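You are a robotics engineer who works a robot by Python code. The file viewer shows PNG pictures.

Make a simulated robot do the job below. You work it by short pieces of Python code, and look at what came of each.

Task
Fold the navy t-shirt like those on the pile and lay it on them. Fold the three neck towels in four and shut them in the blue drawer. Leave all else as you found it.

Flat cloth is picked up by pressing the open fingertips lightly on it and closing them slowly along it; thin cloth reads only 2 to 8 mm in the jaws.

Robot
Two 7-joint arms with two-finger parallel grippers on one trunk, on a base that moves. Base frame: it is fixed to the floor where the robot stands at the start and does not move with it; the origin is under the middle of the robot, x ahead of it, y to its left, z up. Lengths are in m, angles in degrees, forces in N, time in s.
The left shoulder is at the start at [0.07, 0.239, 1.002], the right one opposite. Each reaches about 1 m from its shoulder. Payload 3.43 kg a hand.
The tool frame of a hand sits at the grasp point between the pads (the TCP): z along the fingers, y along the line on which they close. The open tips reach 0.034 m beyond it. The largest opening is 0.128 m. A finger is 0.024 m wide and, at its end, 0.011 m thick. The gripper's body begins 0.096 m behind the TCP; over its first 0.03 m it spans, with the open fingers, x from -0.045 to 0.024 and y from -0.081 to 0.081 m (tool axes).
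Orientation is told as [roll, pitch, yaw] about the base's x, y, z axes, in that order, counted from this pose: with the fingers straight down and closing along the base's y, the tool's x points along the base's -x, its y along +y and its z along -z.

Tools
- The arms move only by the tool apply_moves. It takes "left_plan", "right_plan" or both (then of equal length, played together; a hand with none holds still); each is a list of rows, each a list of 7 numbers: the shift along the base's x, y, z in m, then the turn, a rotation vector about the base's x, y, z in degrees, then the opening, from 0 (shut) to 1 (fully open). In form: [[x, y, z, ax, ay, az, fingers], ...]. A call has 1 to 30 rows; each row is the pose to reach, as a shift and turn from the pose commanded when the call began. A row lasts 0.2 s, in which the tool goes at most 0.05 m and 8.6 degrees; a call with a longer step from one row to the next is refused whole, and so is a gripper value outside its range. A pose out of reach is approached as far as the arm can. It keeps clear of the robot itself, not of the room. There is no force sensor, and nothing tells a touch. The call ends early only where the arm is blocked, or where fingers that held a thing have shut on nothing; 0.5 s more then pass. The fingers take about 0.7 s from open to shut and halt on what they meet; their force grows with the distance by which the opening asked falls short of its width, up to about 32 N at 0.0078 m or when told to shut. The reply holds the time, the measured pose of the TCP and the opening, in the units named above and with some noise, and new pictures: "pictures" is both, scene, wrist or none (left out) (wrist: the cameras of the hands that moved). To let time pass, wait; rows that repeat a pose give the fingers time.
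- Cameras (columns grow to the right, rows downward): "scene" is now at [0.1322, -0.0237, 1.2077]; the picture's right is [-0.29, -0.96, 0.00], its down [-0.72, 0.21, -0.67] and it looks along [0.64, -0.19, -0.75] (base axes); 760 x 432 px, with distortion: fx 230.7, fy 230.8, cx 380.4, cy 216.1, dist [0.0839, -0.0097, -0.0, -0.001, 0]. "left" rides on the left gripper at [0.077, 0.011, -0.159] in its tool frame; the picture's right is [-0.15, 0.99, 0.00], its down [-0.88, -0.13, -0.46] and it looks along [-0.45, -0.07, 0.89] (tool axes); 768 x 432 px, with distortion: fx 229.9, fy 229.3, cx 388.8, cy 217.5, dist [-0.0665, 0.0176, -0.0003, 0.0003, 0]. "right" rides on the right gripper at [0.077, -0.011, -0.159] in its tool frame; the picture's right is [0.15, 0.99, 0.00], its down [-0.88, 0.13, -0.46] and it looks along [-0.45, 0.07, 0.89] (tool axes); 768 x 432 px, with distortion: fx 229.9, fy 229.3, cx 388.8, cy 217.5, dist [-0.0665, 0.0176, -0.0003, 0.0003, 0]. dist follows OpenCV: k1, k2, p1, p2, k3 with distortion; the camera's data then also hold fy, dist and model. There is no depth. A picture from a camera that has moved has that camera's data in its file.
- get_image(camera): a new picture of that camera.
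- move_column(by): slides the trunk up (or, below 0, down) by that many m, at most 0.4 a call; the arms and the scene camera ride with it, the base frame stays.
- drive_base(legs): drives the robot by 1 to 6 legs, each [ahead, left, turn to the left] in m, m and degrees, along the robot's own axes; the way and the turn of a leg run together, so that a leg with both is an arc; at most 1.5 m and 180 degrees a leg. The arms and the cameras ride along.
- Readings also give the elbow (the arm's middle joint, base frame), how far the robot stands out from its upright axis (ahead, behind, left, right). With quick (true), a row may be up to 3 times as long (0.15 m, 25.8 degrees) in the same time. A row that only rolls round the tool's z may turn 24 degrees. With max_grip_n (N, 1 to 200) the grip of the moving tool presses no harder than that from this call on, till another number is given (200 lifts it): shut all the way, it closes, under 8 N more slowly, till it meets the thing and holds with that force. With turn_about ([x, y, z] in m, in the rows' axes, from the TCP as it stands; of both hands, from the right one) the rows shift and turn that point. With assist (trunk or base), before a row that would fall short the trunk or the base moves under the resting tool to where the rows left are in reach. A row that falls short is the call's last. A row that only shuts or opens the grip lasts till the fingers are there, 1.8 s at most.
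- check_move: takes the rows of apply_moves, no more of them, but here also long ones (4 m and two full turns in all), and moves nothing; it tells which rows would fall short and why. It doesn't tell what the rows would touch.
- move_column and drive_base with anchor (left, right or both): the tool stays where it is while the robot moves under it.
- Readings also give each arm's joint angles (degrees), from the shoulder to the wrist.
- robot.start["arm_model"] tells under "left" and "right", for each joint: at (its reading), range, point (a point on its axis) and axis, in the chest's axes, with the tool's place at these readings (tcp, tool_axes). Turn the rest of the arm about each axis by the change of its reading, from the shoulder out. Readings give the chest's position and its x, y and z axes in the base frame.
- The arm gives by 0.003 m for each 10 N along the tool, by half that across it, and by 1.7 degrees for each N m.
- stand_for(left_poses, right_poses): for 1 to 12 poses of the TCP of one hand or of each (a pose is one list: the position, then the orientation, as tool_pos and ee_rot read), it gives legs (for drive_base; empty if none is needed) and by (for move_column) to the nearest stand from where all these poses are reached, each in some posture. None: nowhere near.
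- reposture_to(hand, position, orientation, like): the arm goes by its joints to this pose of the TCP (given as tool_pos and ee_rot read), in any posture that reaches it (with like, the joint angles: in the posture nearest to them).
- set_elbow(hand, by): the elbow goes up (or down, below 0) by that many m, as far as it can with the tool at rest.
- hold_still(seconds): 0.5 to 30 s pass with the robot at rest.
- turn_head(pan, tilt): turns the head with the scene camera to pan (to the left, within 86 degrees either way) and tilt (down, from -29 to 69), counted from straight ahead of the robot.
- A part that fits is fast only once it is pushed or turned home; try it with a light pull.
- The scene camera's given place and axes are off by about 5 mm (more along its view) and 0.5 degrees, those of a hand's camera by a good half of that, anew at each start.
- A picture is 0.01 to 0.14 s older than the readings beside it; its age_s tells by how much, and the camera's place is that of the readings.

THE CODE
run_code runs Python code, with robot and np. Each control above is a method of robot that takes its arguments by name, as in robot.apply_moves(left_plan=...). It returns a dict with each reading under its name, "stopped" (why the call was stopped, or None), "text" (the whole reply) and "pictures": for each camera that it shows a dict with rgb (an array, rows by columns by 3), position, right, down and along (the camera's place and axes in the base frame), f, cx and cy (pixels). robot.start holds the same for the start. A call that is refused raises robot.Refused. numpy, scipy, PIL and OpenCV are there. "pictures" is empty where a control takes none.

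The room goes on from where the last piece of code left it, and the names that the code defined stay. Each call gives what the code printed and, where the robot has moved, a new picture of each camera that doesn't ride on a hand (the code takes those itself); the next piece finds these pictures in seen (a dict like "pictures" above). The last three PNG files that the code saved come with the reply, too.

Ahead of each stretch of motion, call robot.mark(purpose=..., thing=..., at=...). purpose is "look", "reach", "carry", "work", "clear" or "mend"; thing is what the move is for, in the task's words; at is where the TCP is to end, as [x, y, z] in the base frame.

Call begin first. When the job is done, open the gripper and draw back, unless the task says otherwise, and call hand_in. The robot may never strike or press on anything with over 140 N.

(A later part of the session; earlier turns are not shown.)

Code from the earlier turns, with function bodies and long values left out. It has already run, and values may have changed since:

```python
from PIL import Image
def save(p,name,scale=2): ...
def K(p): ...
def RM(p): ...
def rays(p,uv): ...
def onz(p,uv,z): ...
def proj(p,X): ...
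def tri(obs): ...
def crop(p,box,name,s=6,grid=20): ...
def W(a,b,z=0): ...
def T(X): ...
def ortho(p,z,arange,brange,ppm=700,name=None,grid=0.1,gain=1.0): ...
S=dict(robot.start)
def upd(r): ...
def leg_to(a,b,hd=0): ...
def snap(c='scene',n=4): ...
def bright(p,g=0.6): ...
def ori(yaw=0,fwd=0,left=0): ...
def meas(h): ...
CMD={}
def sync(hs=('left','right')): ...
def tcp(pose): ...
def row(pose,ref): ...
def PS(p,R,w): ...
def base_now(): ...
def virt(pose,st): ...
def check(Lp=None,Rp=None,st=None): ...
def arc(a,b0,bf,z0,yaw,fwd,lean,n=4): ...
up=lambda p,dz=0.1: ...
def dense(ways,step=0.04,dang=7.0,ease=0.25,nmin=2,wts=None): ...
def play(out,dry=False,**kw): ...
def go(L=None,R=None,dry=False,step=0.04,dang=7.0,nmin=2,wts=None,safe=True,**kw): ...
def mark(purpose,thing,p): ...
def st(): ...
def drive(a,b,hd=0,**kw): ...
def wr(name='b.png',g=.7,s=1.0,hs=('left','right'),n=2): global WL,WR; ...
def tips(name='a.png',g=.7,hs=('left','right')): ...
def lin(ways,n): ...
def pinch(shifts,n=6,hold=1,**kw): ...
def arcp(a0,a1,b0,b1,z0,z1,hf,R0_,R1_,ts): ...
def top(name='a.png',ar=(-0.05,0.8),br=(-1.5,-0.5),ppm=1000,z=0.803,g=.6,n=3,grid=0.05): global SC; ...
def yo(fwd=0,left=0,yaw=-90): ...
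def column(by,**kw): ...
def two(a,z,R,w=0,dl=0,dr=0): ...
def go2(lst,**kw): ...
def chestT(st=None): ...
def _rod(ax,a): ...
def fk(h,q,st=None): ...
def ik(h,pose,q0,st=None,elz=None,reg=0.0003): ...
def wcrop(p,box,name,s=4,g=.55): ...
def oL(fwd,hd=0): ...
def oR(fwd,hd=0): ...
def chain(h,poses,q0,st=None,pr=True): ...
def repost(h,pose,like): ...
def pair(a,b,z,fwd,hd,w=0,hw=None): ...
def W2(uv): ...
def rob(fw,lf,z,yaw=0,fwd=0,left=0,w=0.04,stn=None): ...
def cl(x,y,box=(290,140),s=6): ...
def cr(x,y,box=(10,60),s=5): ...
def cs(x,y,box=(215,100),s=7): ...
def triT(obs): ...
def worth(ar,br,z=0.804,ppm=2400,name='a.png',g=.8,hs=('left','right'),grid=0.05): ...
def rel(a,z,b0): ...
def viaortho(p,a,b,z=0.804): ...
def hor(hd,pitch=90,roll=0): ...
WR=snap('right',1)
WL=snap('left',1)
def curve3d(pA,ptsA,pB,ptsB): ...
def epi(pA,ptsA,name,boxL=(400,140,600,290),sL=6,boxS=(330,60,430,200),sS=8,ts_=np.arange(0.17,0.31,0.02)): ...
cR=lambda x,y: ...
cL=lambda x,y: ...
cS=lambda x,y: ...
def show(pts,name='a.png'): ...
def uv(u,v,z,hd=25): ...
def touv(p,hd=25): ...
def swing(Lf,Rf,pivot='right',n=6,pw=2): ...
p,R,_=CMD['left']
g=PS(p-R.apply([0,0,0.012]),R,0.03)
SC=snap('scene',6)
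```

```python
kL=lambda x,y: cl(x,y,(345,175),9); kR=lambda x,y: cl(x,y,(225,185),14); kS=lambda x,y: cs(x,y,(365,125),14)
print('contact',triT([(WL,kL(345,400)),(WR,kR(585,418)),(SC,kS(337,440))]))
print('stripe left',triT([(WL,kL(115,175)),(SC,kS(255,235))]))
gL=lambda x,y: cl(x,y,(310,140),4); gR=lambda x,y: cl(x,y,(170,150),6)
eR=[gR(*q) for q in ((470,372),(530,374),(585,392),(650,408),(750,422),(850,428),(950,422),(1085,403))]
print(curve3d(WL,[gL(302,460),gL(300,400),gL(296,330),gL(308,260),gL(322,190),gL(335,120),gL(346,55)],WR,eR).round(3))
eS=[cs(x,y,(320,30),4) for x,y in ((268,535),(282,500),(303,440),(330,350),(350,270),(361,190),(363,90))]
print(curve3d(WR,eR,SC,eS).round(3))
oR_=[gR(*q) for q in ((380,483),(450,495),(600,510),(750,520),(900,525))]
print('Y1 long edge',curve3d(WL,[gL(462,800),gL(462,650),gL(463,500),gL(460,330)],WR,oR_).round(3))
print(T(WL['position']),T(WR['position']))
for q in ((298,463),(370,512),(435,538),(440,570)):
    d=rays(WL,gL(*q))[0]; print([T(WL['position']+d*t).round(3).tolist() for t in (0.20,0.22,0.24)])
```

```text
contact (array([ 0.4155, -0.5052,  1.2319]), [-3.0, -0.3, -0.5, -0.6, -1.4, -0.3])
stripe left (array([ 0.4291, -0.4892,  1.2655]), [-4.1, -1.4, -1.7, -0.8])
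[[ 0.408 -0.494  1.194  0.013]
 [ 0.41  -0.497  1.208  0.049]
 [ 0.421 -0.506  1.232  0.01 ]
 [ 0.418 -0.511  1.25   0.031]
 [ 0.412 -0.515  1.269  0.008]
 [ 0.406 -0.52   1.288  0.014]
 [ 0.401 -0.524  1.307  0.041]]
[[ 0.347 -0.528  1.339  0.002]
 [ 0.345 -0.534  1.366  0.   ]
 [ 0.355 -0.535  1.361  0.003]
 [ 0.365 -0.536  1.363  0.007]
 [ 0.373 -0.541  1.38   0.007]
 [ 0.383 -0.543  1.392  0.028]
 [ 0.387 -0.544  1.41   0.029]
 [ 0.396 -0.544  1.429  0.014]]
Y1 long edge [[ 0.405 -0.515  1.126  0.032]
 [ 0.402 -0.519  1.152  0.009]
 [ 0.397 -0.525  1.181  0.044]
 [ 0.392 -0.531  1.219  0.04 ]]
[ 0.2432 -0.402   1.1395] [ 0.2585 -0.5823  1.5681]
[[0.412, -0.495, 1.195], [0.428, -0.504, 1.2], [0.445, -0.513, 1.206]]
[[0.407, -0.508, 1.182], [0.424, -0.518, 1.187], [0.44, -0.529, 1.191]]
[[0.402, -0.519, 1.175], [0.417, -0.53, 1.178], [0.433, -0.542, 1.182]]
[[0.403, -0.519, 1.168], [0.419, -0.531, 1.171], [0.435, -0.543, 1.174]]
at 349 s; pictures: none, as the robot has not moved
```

```python
Rl=hor(-60,90,0)
w1=PS([0.388,-0.480,1.213],hor(-35,90,0),0.028); g=PS([0.375,-0.452,1.208],Rl,0.026)
mark('reach','yellow neck towel',g)
go(L=[w1,g],step=0.015,dang=7); robot.hold_still(seconds=1.0); st()
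wr(n=2); SC=snap('scene',2)
wcrop(WL,(300,130,480,330),'a.png',5,.65); wcrop(WR,(170,150,380,300),'b.png',6,.8); crop(bright(SC,.7),(340,30,460,260),'c.png',5,0)
```

```text
left tip [ 0.3745 -0.4521  1.2089] cmd-meas mm [ 0.5  0.1 -0.9] dir [ 0.5  -0.87  0.01] w 0.0275 j [71.1, 53.2, -80.6, 119.5, -11.9, -4.7, 88.9]
right tip [ 0.4198 -0.5581  1.4401] cmd-meas mm [ 0.2 -1.9 -0.1] dir [ 0.74 -0.27 -0.61] w 0.0027 j [129.6, 15.1, -94.4, 94.7, 76.3, -99.7, 3.4]
base [-0.269 -0.495  0.5    1.302] t 352.1 stopped None
at 355 s; pictures: scene, a.png, b.png, c.png
```

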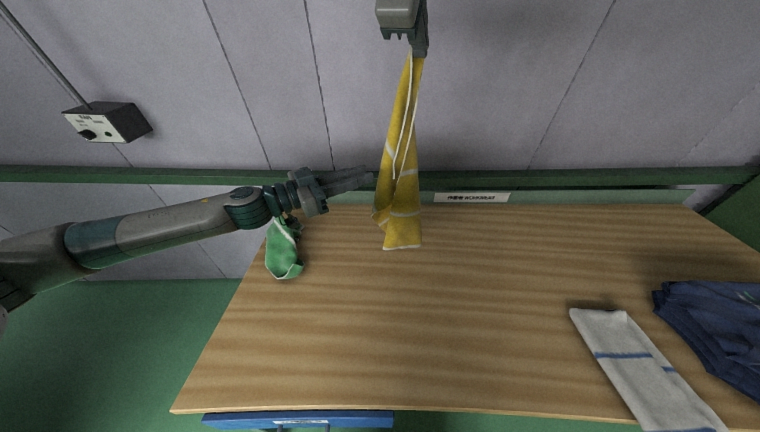

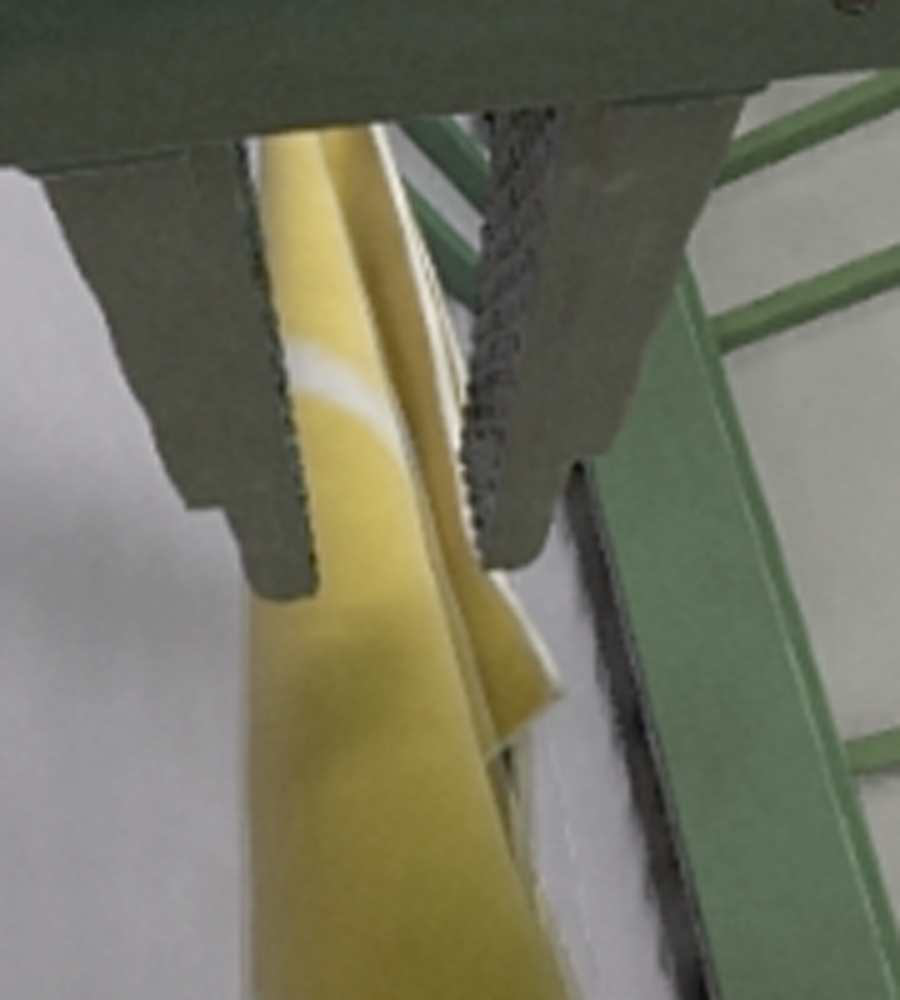

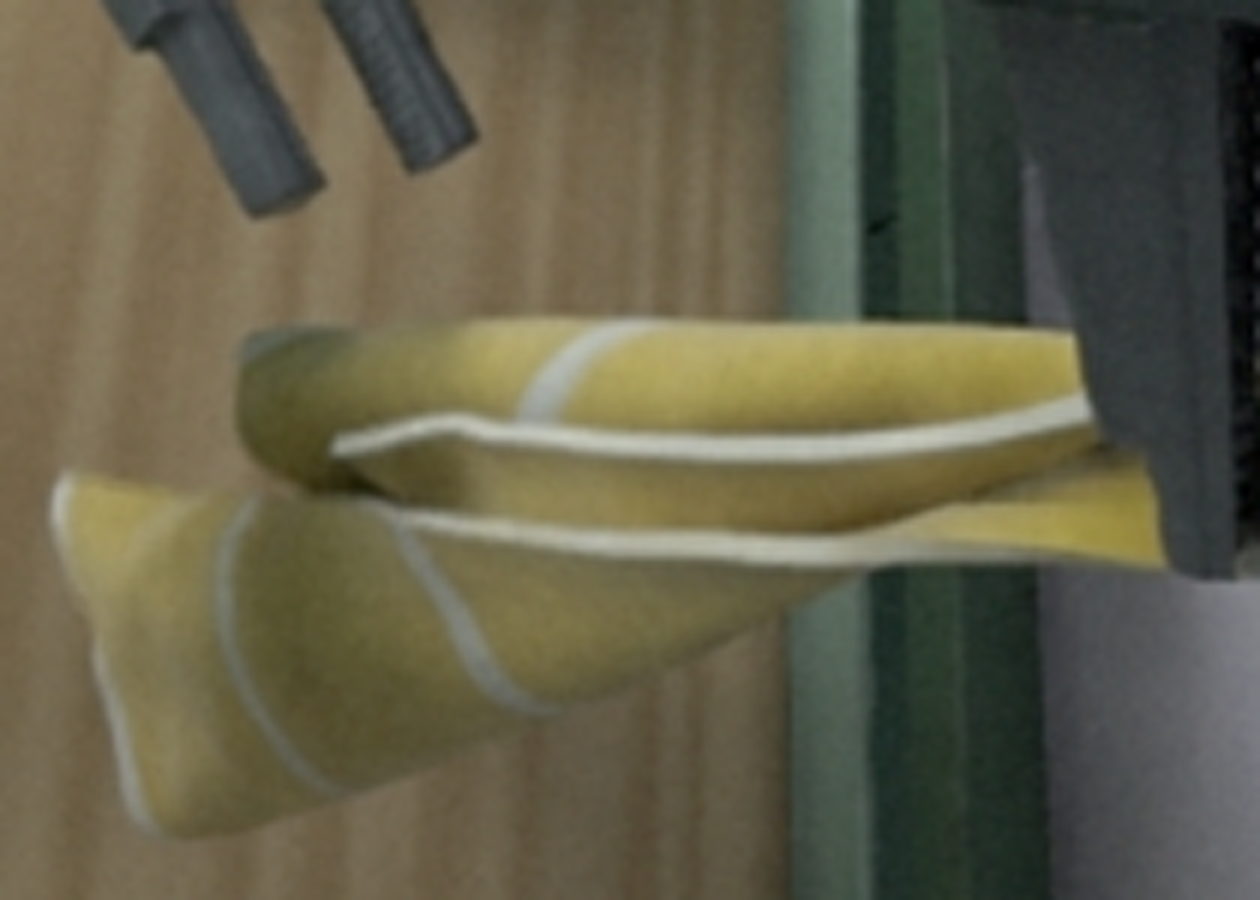

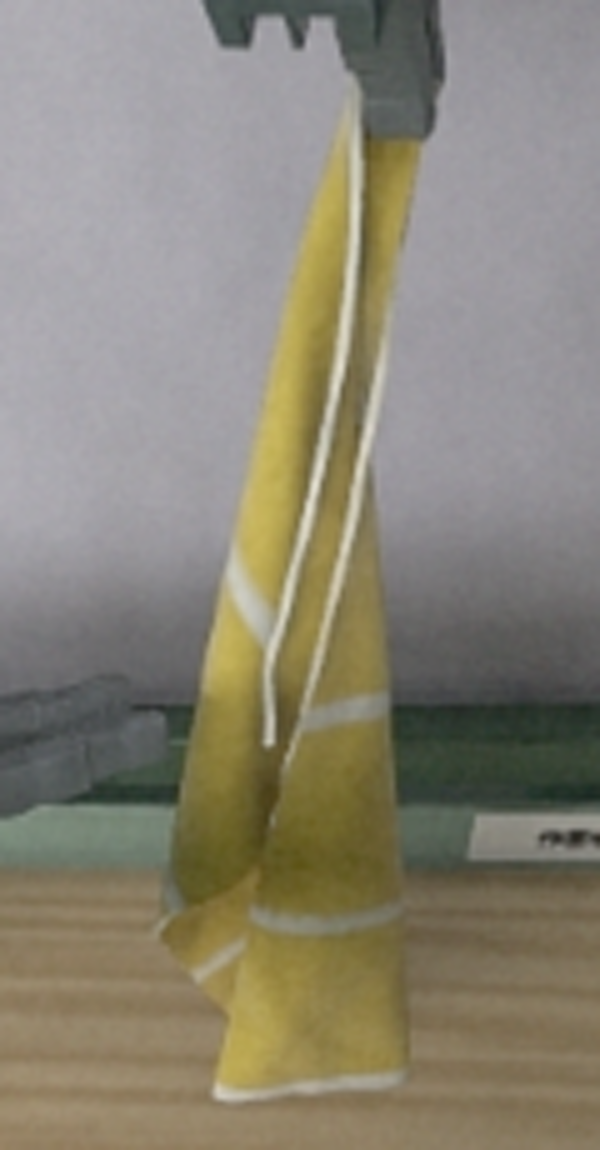

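```python
mL=lambda x,y: cl(x,y,(300,130),5); mS=lambda x,y: cs(x,y,(340,30),5)
c,e=triT([(WL,mL(560,692)),(WR,gR(336,450)),(SC,mS(269,745))]); print('corner',c,e)
print(triT([(WL,mL(560,692)),(WR,gR(336,450))]))
eR=[gR(*q) for q in ((336,450),(380,435),(450,422),(530,435),(650,447),(800,448))]
print(curve3d(WL,[mL(558,688),mL(530,635),mL(500,580),mL(465,490),mL(440,370),mL(415,260)],WR,eR).round(3))
bR=[gR(*q) for q in ((336,455),(360,472),(385,495),(410,510))]
print('bottom',curve3d(WL,[mL(540,712),mL(515,735),mL(490,757)],WR,bR).round(3))
oR_=[gR(*q) for q in ((310,497),(380,510),(450,525),(600,543),(750,548))]
oS=[mS(*q) for q in ((255,880),(275,810),(300,735),(325,630),(350,520),(372,430))]
print('stripe2 on Y1 edge',triT([(WR,gR(395,515)),(SC,mS(302,722))]), 'stripe3',triT([(WR,gR(255,497)),(SC,mS(250,912))]))
print('striped fold',triT([(WL,mL(290,360)),(WR,gR(600,340))]),triT([(WL,mL(395,425)),(WR,gR(540,415))]))
```

```text
corner [ 0.3746 -0.5186  1.1887] [0.5, 0.4, 0.6, -1.5, -0.8, -0.0]
(array([ 0.3745, -0.5166,  1.1881]), [1.0, 0.1, 0.8, -0.2])
[[ 0.374 -0.517  1.189  0.878]
 [ 0.377 -0.516  1.202  0.092]
 [ 0.381 -0.515  1.216  0.067]
 [ 0.387 -0.517  1.241  0.002]
 [ 0.391 -0.526  1.281  0.001]
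 [ 0.395 -0.534  1.323  0.062]]
bottom [[ 0.38  -0.519  1.185  0.002]
 [ 0.39  -0.527  1.183  0.001]
 [ 0.397 -0.529  1.18   0.926]]
stripe2 on Y1 edge (array([ 0.3865, -0.5352,  1.1957]), [0.6, -1.7, -1.0, -0.3]) stripe3 (array([ 0.3922, -0.5132,  1.06  ]), [0.3, -0.9, -0.6, -0.2])
striped fold (array([ 0.4085, -0.4942,  1.2729]), [-6.7, -3.2, -5.3, 4.4]) (array([ 0.3972, -0.5146,  1.2609]), [-3.0, -1.1, -2.7, 1.7])
at 355 s; pictures: none, as the robot has not moved
```

```python
Rl=hor(-30,90,0)
way=[PS(uv(-0.245,0.552,1.203,-30),hor(-42,90,0),0.022),PS(uv(-0.259,0.567,1.201,-30),Rl,0.02),PS(uv(-0.259,0.603,1.201,-30),Rl,0.02)]
print(touv(CMD['left'][0],-30))
mark('reach','yellow neck towel',way[-1])
go(L=way,step=0.012,dang=7)
wr(n=1); wcrop(WL,(300,130,480,330),'a.png',5,.65); wcrop(WR,(170,150,380,300),'b.png',6,.8)
```

```text
[-0.2039  0.5508  1.208 ]
at 359 s; pictures: scene, a.png, b.png
```

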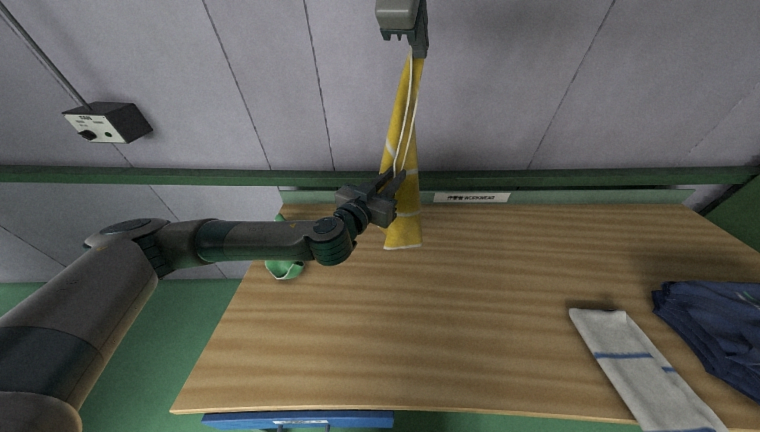

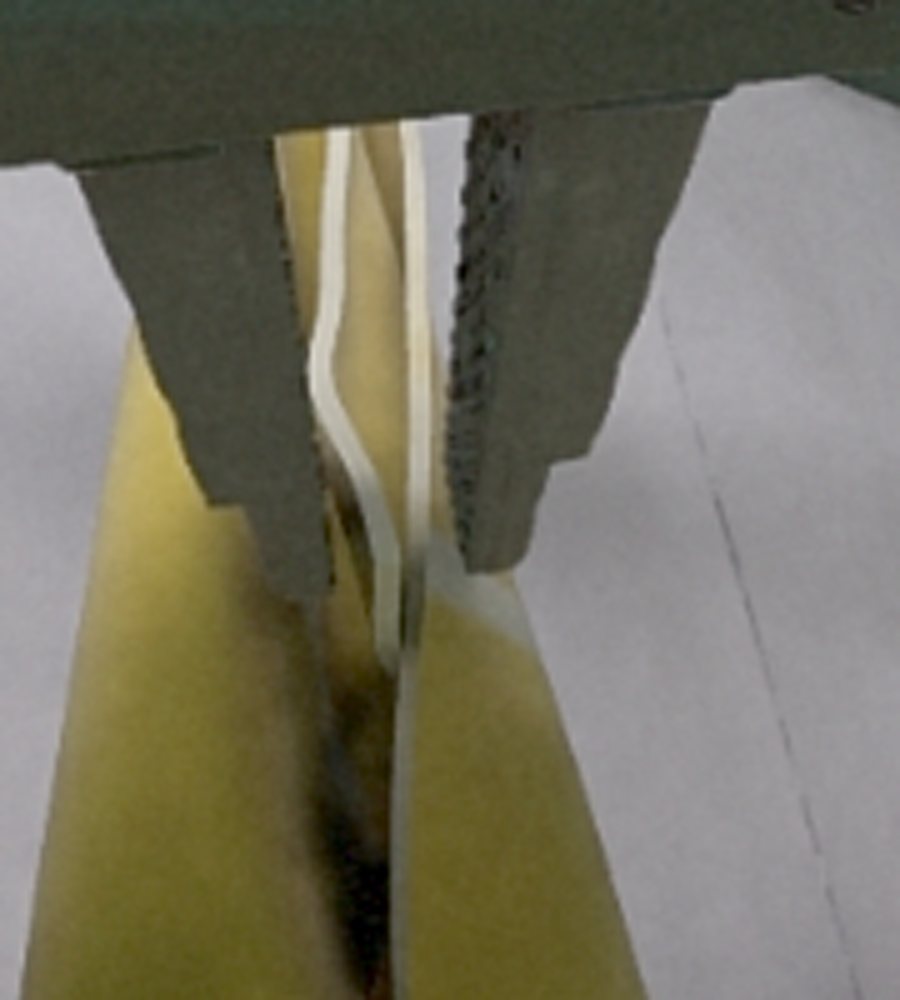

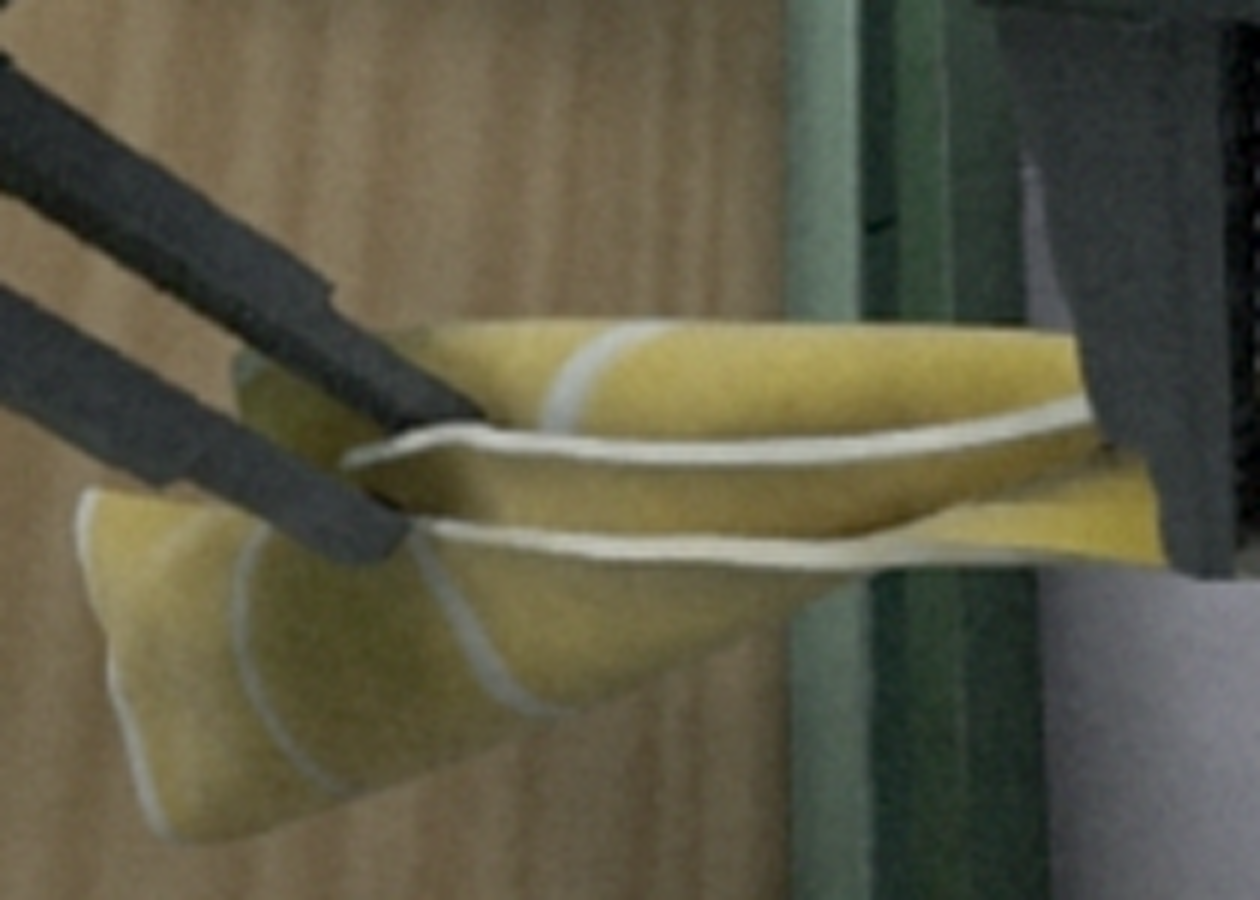

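```python
wr(n=4); wcrop(WL,(340,190,430,290),'a.png',9,.65); wcrop(WR,(205,200,275,260),'b.png',14,.8)
c,e=triT([(WL,mL(390,665)),(WR,gR(345,460))]); print('corner',touv(c,-30),e)
c,e=triT([(WL,mL(418,560)),(WR,gR(412,527))]); print('Y1 edge',touv(c,-30),e)
eR=[gR(*q) for q in ((345,460),(385,447),(430,432),(470,430),(550,442),(650,450))]
print([touv(x[:3],-30) for x in curve3d(WL,[mL(388,640),mL(385,560),mL(360,470),mL(322,390)],WR,eR)])
print(touv(S['left']['tip'],-30) if False else touv(CMD['left'][0],-30))
```

```text
corner [-0.2554  0.5896  1.1726] [-1.0, -0.1, -0.3, 0.4]
Y1 edge [-0.2657  0.6071  1.1953] [-3.1, -0.4, -1.2, 1.6]
[array([-0.255 ,  0.5906,  1.1772]), array([-0.2564,  0.5899,  1.1906]), array([-0.2544,  0.5918,  1.2084]), array([-0.2498,  0.6027,  1.2312])]
[-0.259  0.603  1.201]
at 359 s; pictures: a.png, b.png
```

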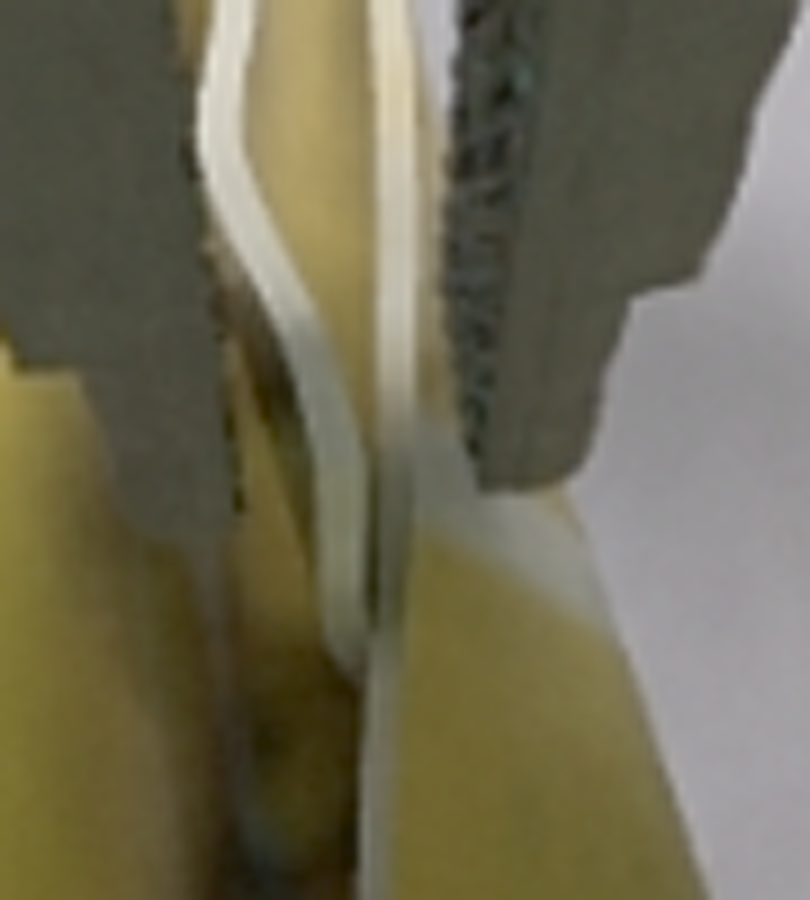

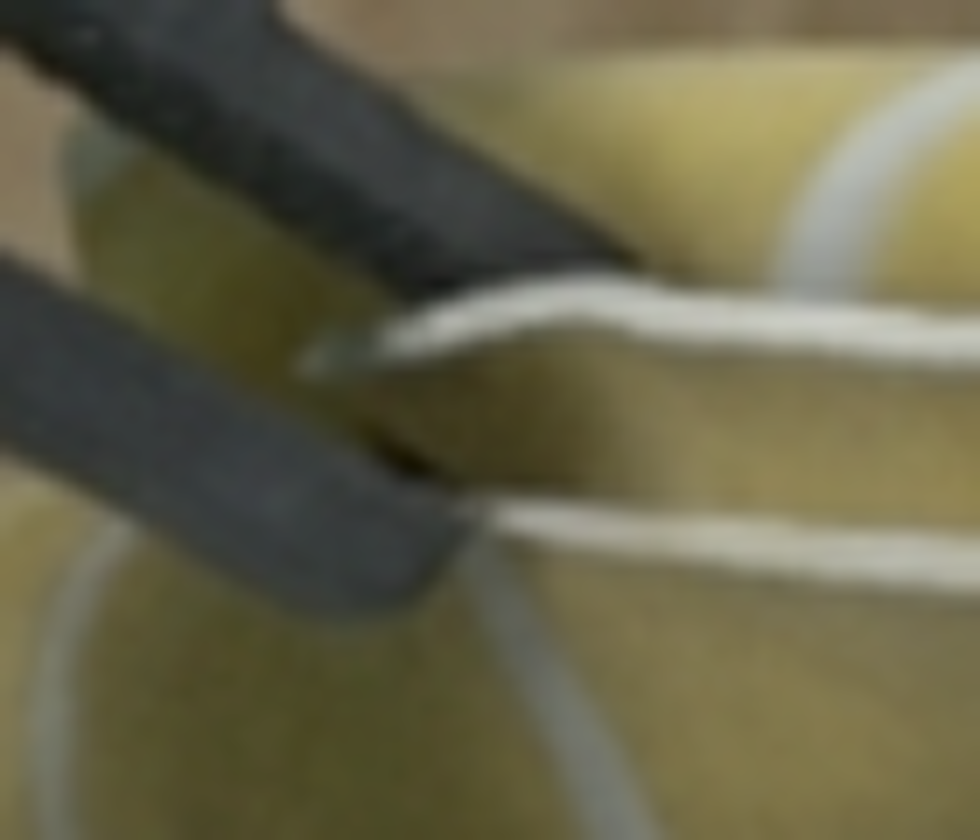

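```python
mark('reach','yellow neck towel',CMD['left'])
pinch({'left':uv(0.005,-0.001,-0.004,-30)},n=4,hold=2); st()
wr(n=2); wcrop(WL,(340,190,430,290),'a.png',9,.65); wcrop(WR,(205,200,275,260),'b.png',14,.8)
```

```text
left tip [ 0.3935 -0.5221  1.1974] cmd-meas mm [ 0.8  1.1 -0.4] dir [ 0.87 -0.5   0.  ] w 0.0039 j [69.7, 32.1, -85.2, 129.2, -14.9, -65.2, 83.7]
right tip [ 0.4199 -0.5589  1.4398] cmd-meas mm [ 0.1 -1.1  0.2] dir [ 0.74 -0.27 -0.61] w 0.0027 j [129.6, 15.2, -94.4, 94.8, 76.3, -99.7, 3.5]
base [-0.269 -0.495  0.5    1.302] t 361.1 stopped None
at 362 s; pictures: scene, a.png, b.png
```

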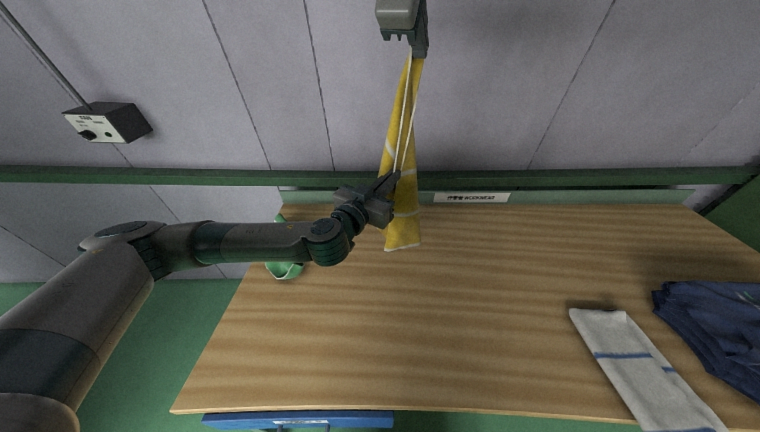

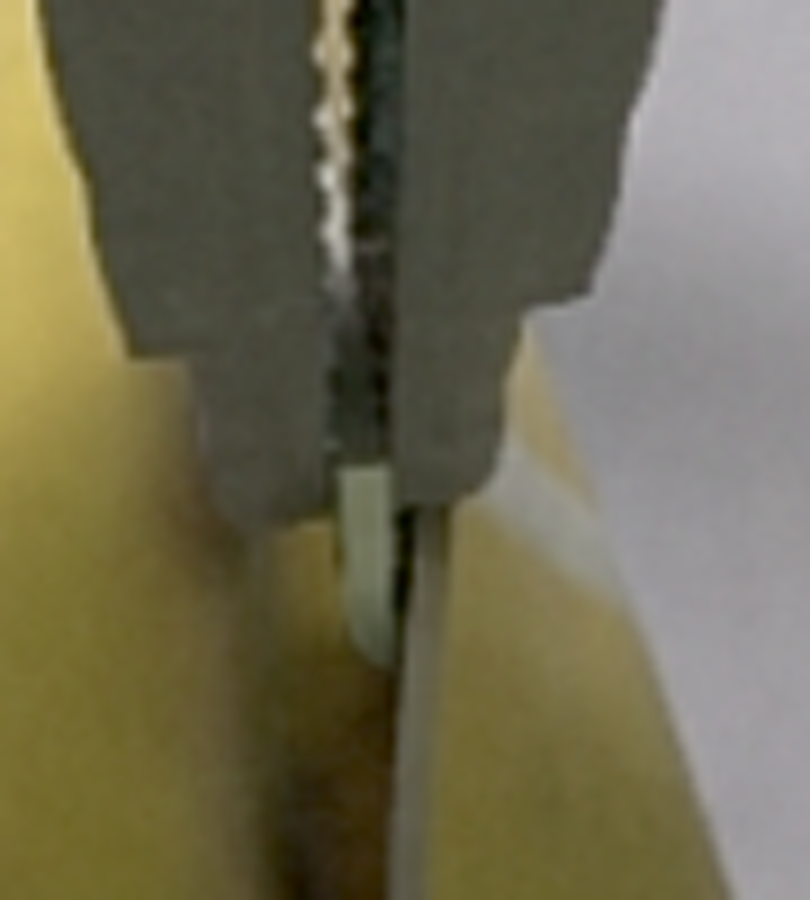

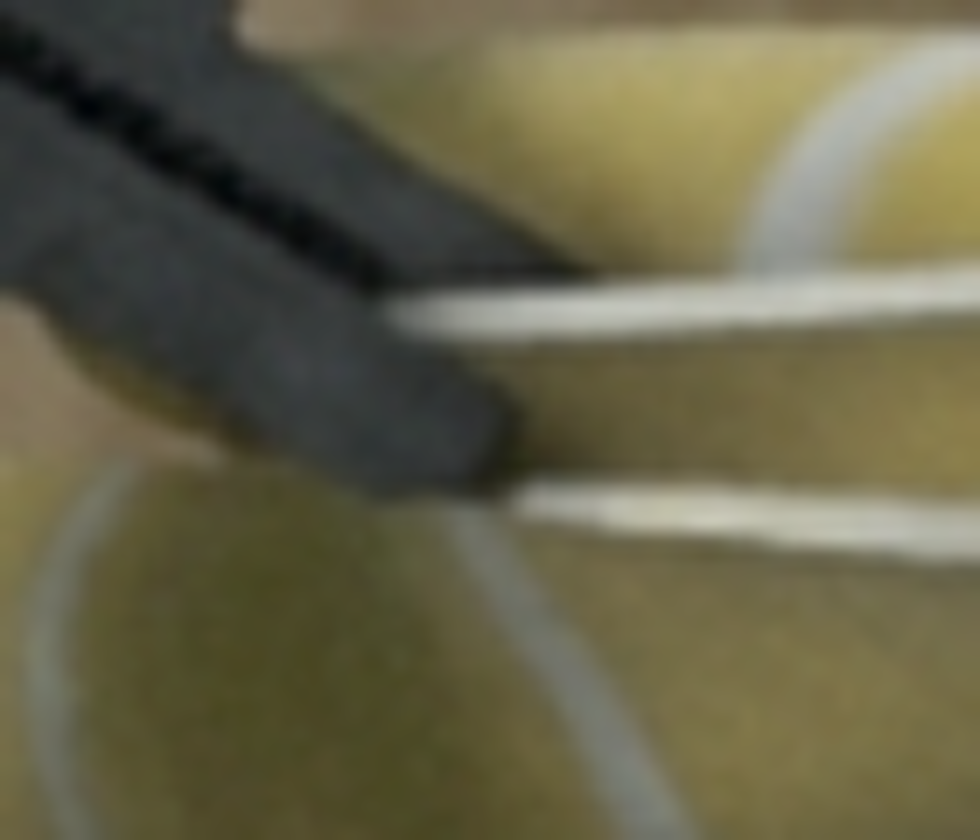

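```python
Lf,Rf=pair(0.216,-0.495,1.39,45,0,hw=0.121)
Lw,Rw=swing(Lf,Rf,pw=1)
# keep the edge a little slack on the way
for i,(l,r) in enumerate(zip(Lw[:-1],Rw[:-1])):
    d=l[0]-r[0]; Lw[i]=PS(r[0]+d/np.linalg.norm(d)*0.232,l[1],0)
mark('work','yellow neck towel',Lf)
go(Lw,Rw,step=0.03,dang=6); st()
wr(n=1); SC=snap('scene',2); crop(bright(SC,.8),(255,90,495,320),'a.png',4,0)
```

```text
Traceback (most recent call last):
  File "code124", line 7, in <module>
    go(Lw,Rw,step=0.03,dang=6); st()
    ~~^^^^^^^^^^^^^^^^^^^^^^^^
  File "code10", line 50, in go
    if 'every row is in reach' not in c['text']: raise RuntimeError('%d rows: '%N+c['text'])
                                                 ^^^^^^^^^^^^^^^^^^^^^^^^^^^^^^^^^^^^^^^^^^^
RuntimeError: 16 rows: left hand would fall short: row 7, 8 (row 7: joint 4 at its end (1 is at the shoulder); short by 0.012 m and 3.0 degrees; another posture of the arm reaches the last pose; with assist the robot looks for a place from which the rows are in reach)
at 362 s; pictures: scene
```

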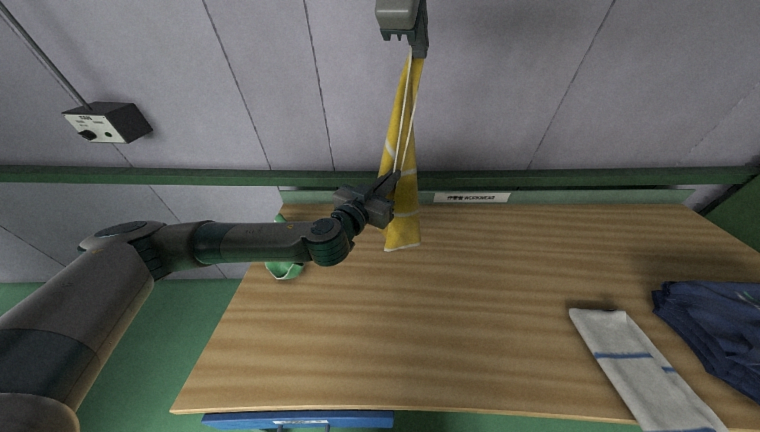

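```python
Lf,Rf=pair(0.235,-0.495,1.39,45,0,hw=0.121)
Lw,Rw=swing(Lf,Rf,pw=1)
for i,(l,r) in enumerate(zip(Lw[:-1],Rw[:-1])):
    d=l[0]-r[0]; o=np.array([0.05*np.sin(np.pi*(i+1)/6),0,0])
    Lw[i]=PS(r[0]+o+d/np.linalg.norm(d)*0.232,l[1],0); Rw[i]=PS(r[0]+o,r[1],0)
mark('work','yellow neck towel',Lf)
go(Lw,Rw,step=0.03,dang=6); st()
wr(n=1); SC=snap('scene',2); crop(bright(SC,.8),(255,90,495,320),'a.png',4,0)
```

```text
left tip [ 0.2345 -0.3751  1.3903] cmd-meas mm [ 0.5  1.1 -0.3] dir [ 0.71  0.   -0.71] w 0.0039 j [145.1, 34.1, -97.0, 130.5, 95.2, -83.3, 5.3]
right tip [ 0.2346 -0.6167  1.39  ] cmd-meas mm [0.4 0.7 0. ] dir [ 0.71 -0.   -0.71] w 0.0027 j [133.5, 35.4, -83.0, 131.2, 93.0, -95.8, 6.5]
base [-0.269 -0.495  0.5    1.303] t 366.9 stopped None
at 370 s; pictures: scene, b.png, a.png
```

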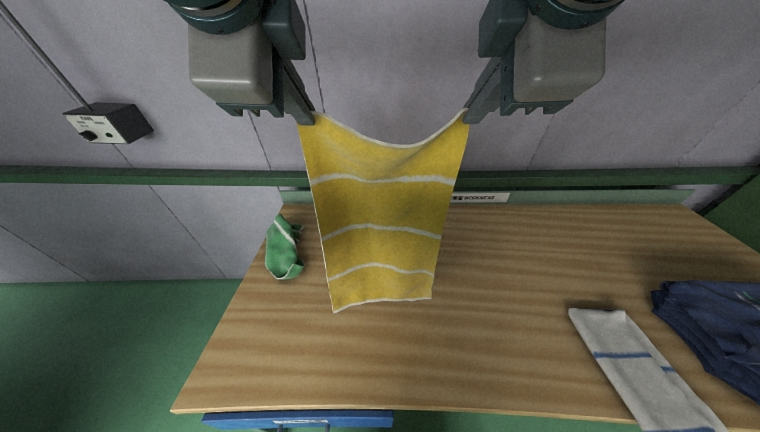

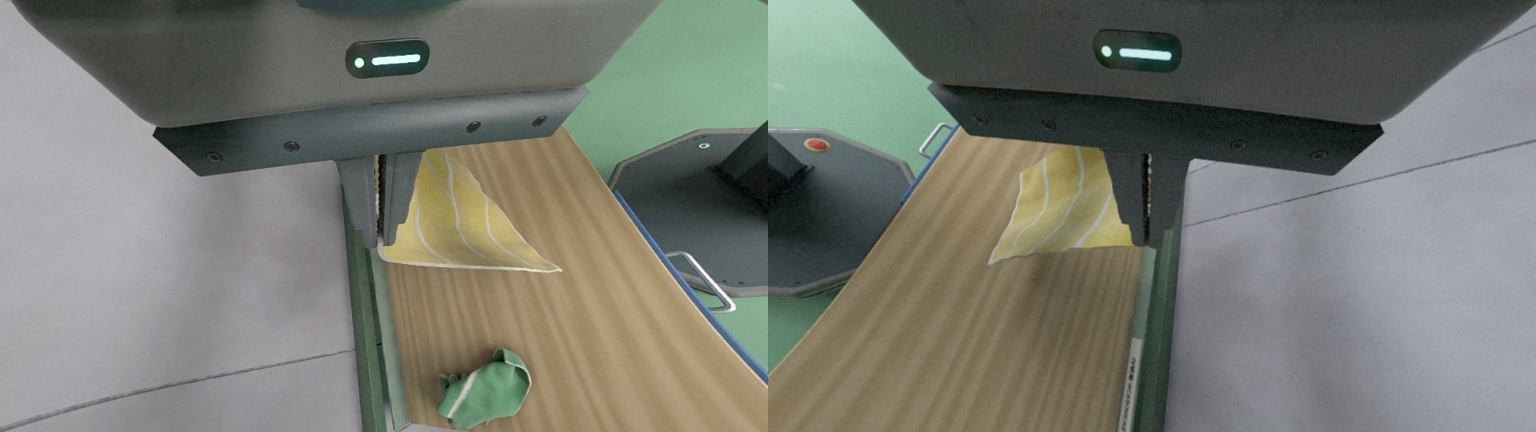

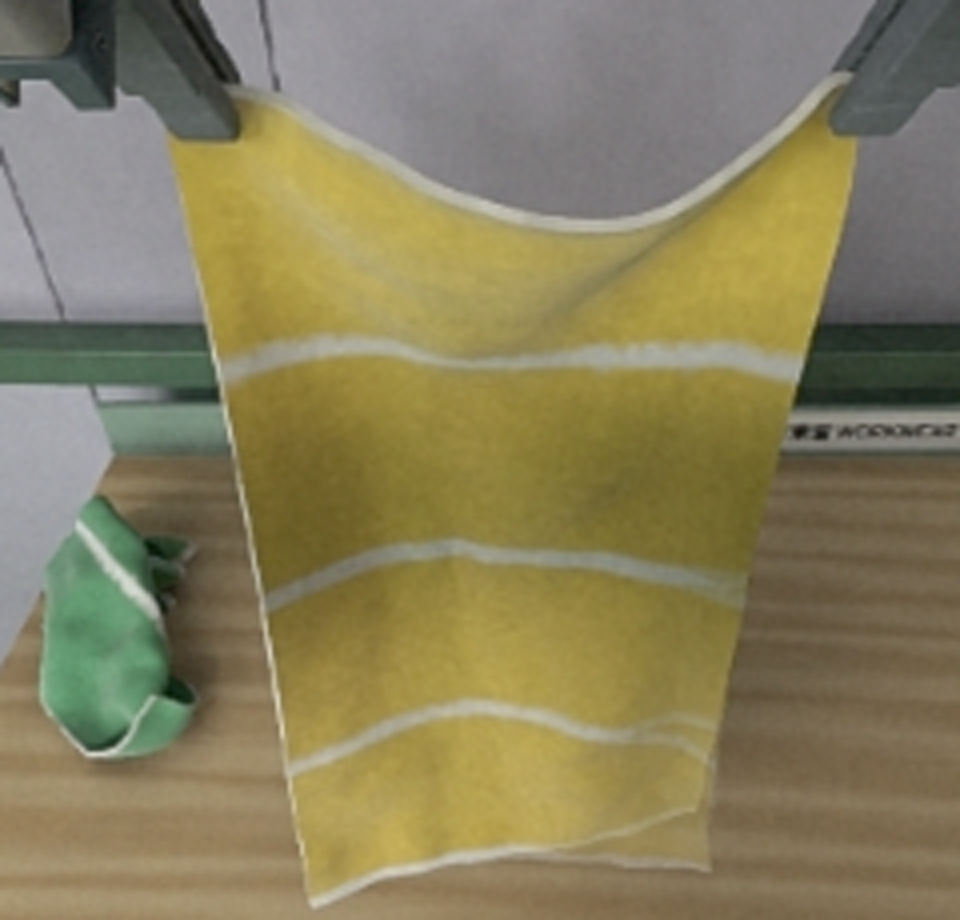

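```python
B0=-0.77
mark('carry','yellow neck towel',np.array([-0.016,B0+0.121,1.39]))
drive(-0.52,B0,0); st()
Lf,Rf=pair(-0.04,B0,1.335,43,0,hw=0.131)
mark('work','yellow neck towel',Lf)
go([Lf],[Rf],step=0.02); st()
wr(n=1); SC=snap('scene',2); Image.fromarray(bright(SC,.7)['rgb']).resize((1520,864),Image.BICUBIC).save('a.png')
```

```text
left tip [-0.0131 -0.6511  1.3899] cmd-meas mm [0. 0. 0.] dir [ 0.71 -0.   -0.71] w 0.0039 j [145.0, 34.1, -97.0, 130.5, 95.2, -83.3, 5.3]
right tip [-0.0152 -0.8925  1.3901] cmd-meas mm [0. 0. 0.] dir [ 0.7  -0.   -0.71] w 0.0027 j [133.4, 35.6, -82.9, 131.1, 93.1, -95.6, 5.9]
base [-0.519 -0.767 -0.1    1.303] t 373.2 stopped None
left tip [-0.0408 -0.6396  1.3354] cmd-meas mm [ 0.8  0.6 -0.4] dir [ 0.68 -0.   -0.73] w 0.0039 j [142.8, 35.2, -97.7, 139.4, 93.4, -82.7, 13.6]
right tip [-0.0408 -0.9012  1.3351] cmd-meas mm [ 0.8  0.2 -0.1] dir [ 0.68  0.   -0.73] w 0.0027 j [130.7, 36.6, -83.6, 139.6, 92.5, -94.7, 13.1]
base [-0.519 -0.767 -0.1    1.303] t 375.6 stopped None
at 378 s; pictures: scene, b.png, a.png
```

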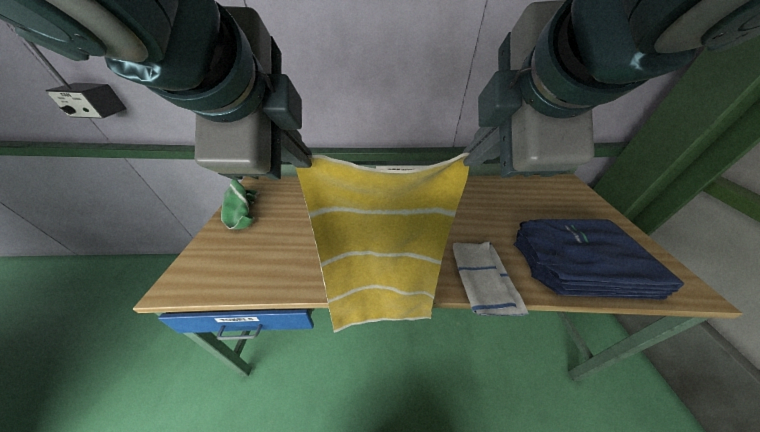

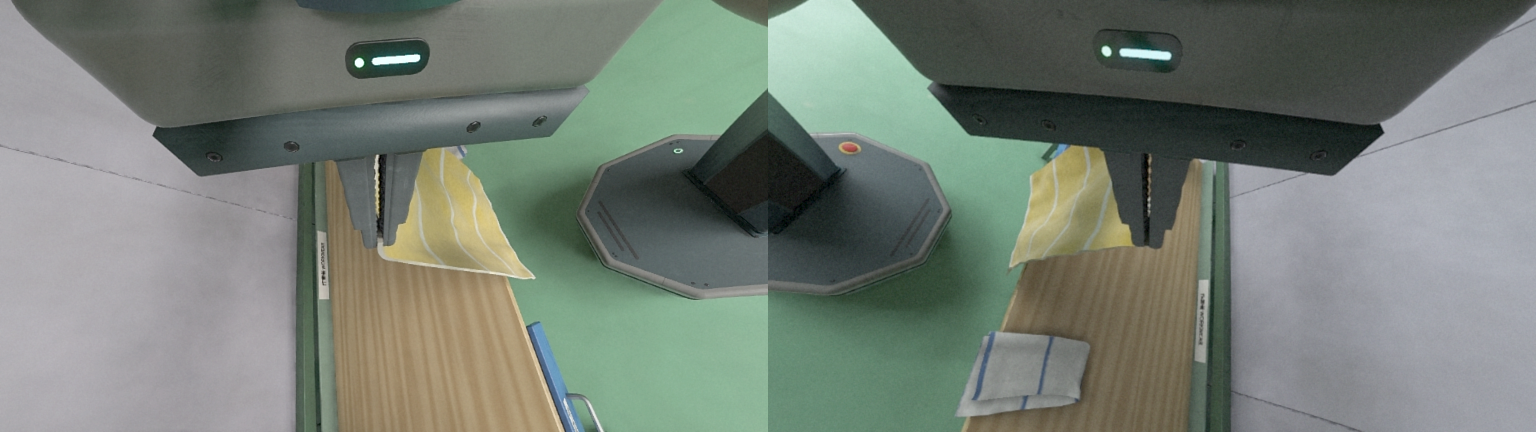

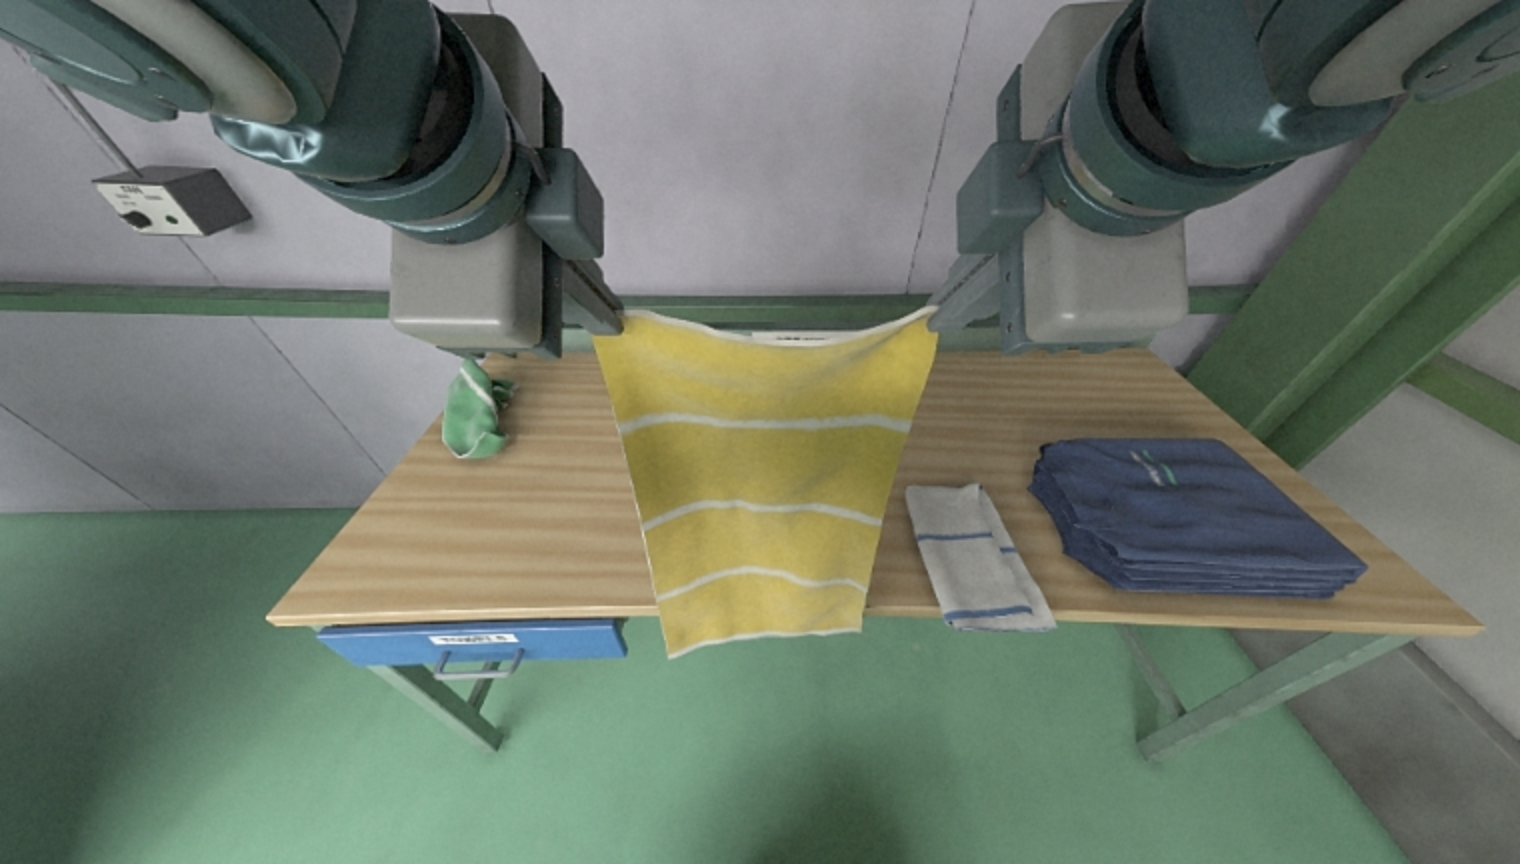

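```python
DR1=(SC,WL)
HW=0.1345
path=[pair(-0.025,B0,1.21,36,0),pair(0.10,B0,1.07,28,0),pair(0.26,B0,0.96,28,0),pair(0.37,B0,0.915,34,0),pair(0.425,B0,0.93,42,0)]
mark('work','yellow neck towel',path[-1][0])
go2(path,step=0.03); st()
top('a.png',ar=(-0.12,0.55),br=(-1.25,-0.5),ppm=1300); wr(n=1)
```

```text
left tip [ 0.4249 -0.6358  0.9301] cmd-meas mm [ 0.1  0.3 -0.1] dir [ 0.67 -0.   -0.74] w 0.0039 j [87.1, 11.4, -118.6, 52.0, 64.5, -37.7, -24.6]
right tip [ 0.4245 -0.9045  0.9293] cmd-meas mm [0.5 0.  0.7] dir [ 0.67  0.   -0.74] w 0.0027 j [81.9, 14.3, -104.4, 52.7, 55.9, -43.4, -30.1]
base [-0.519 -0.767 -0.1    1.303] t 383.8 stopped None
at 386 s; pictures: scene, a.png, b.png
```

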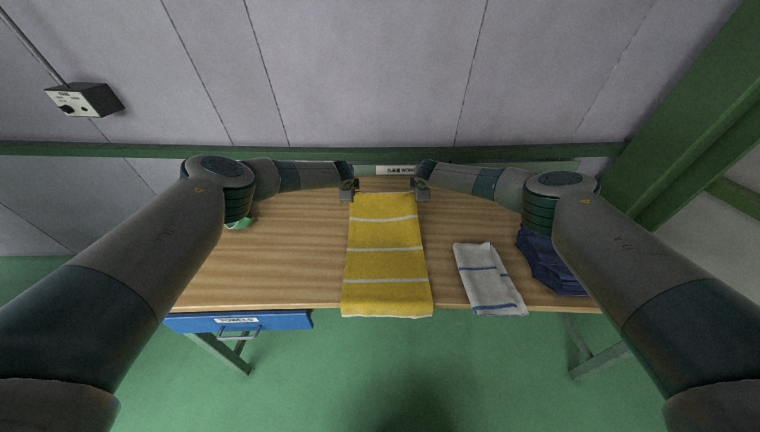

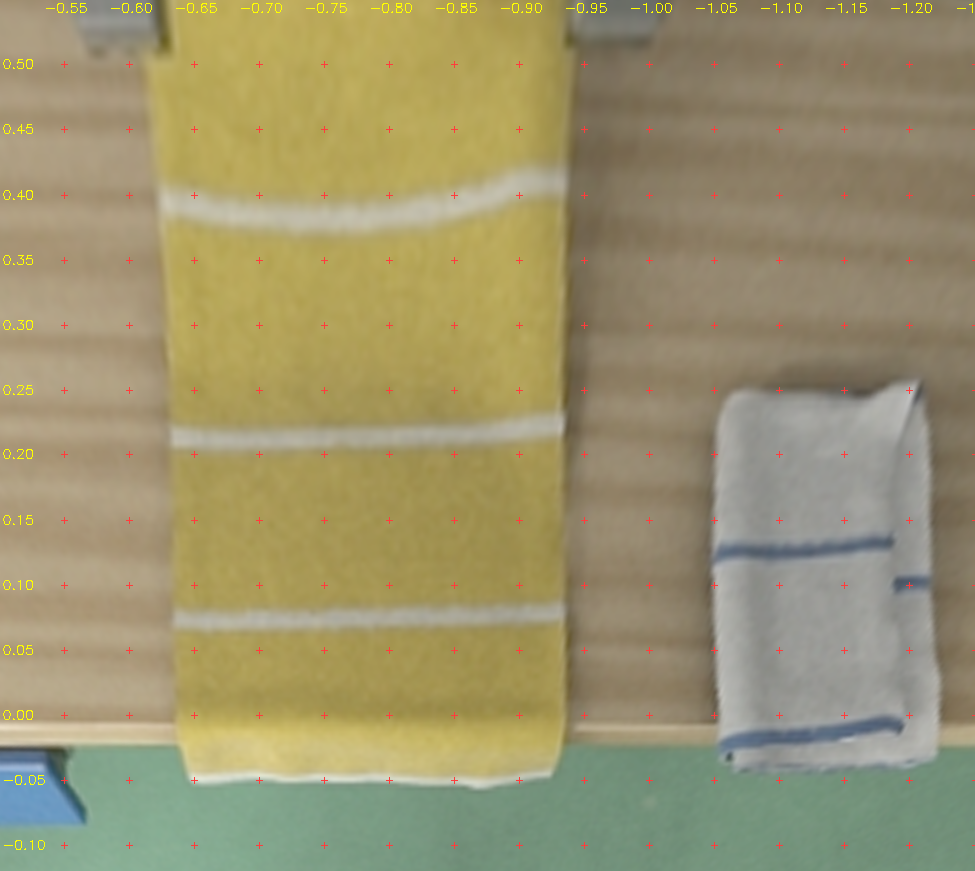

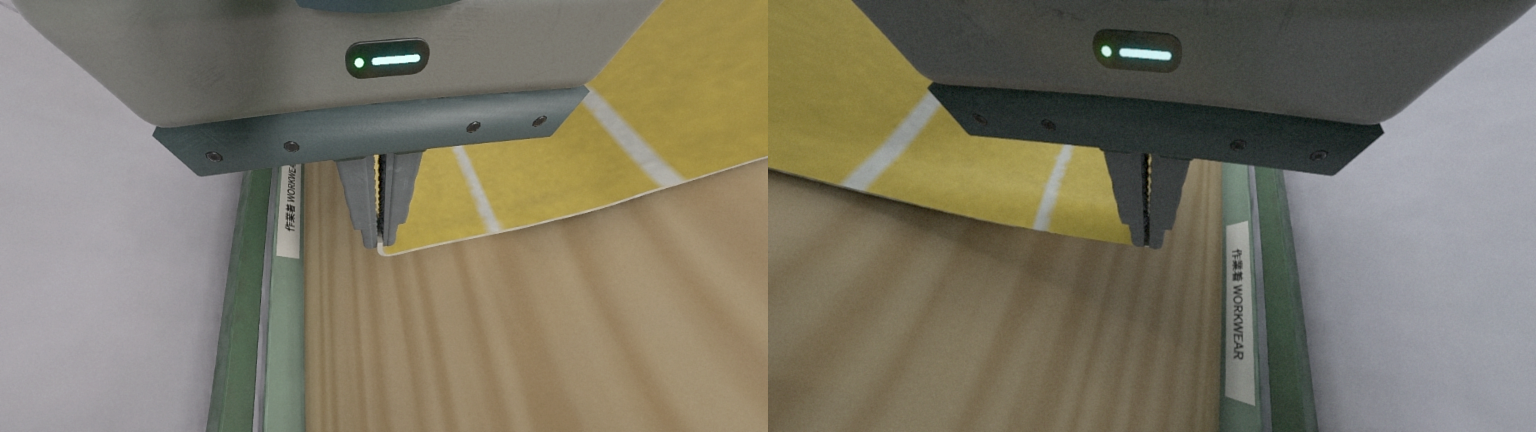

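```python
path=[pair(0.442,B0,0.948,46,0),pair(0.35,B0,1.005,38,0),pair(0.21,B0-0.003,1.01,34,0),pair(0.09,B0-0.005,0.945,40,0)]
mark('work','yellow neck towel',path[-1][0])
go2(path,step=0.03); st()
top('a.png',ar=(-0.12,0.45),br=(-1.1,-0.5),ppm=1300); wr(n=2)
worth((-0.1,0.3),((-0.72,-0.55),(-1.0,-0.83)),ppm=2400,name='c.png')
```

```text
left tip [ 0.0894 -0.6405  0.9452] cmd-meas mm [ 0.6 -0.  -0.2] dir [ 0.64 -0.   -0.77] w 0.0037 j [94.3, 29.0, -123.4, 127.1, 32.2, -76.4, 25.9]
right tip [ 0.0897 -0.9097  0.9452] cmd-meas mm [ 0.3  0.2 -0.2] dir [ 0.64  0.01 -0.77] w 0.0027 j [84.9, 35.9, -111.5, 127.9, 30.4, -80.8, 14.9]
base [-0.519 -0.767 -0.1    1.303] t 390.1 stopped None
at 390 s; pictures: scene, a.png, b.png, c.png
```

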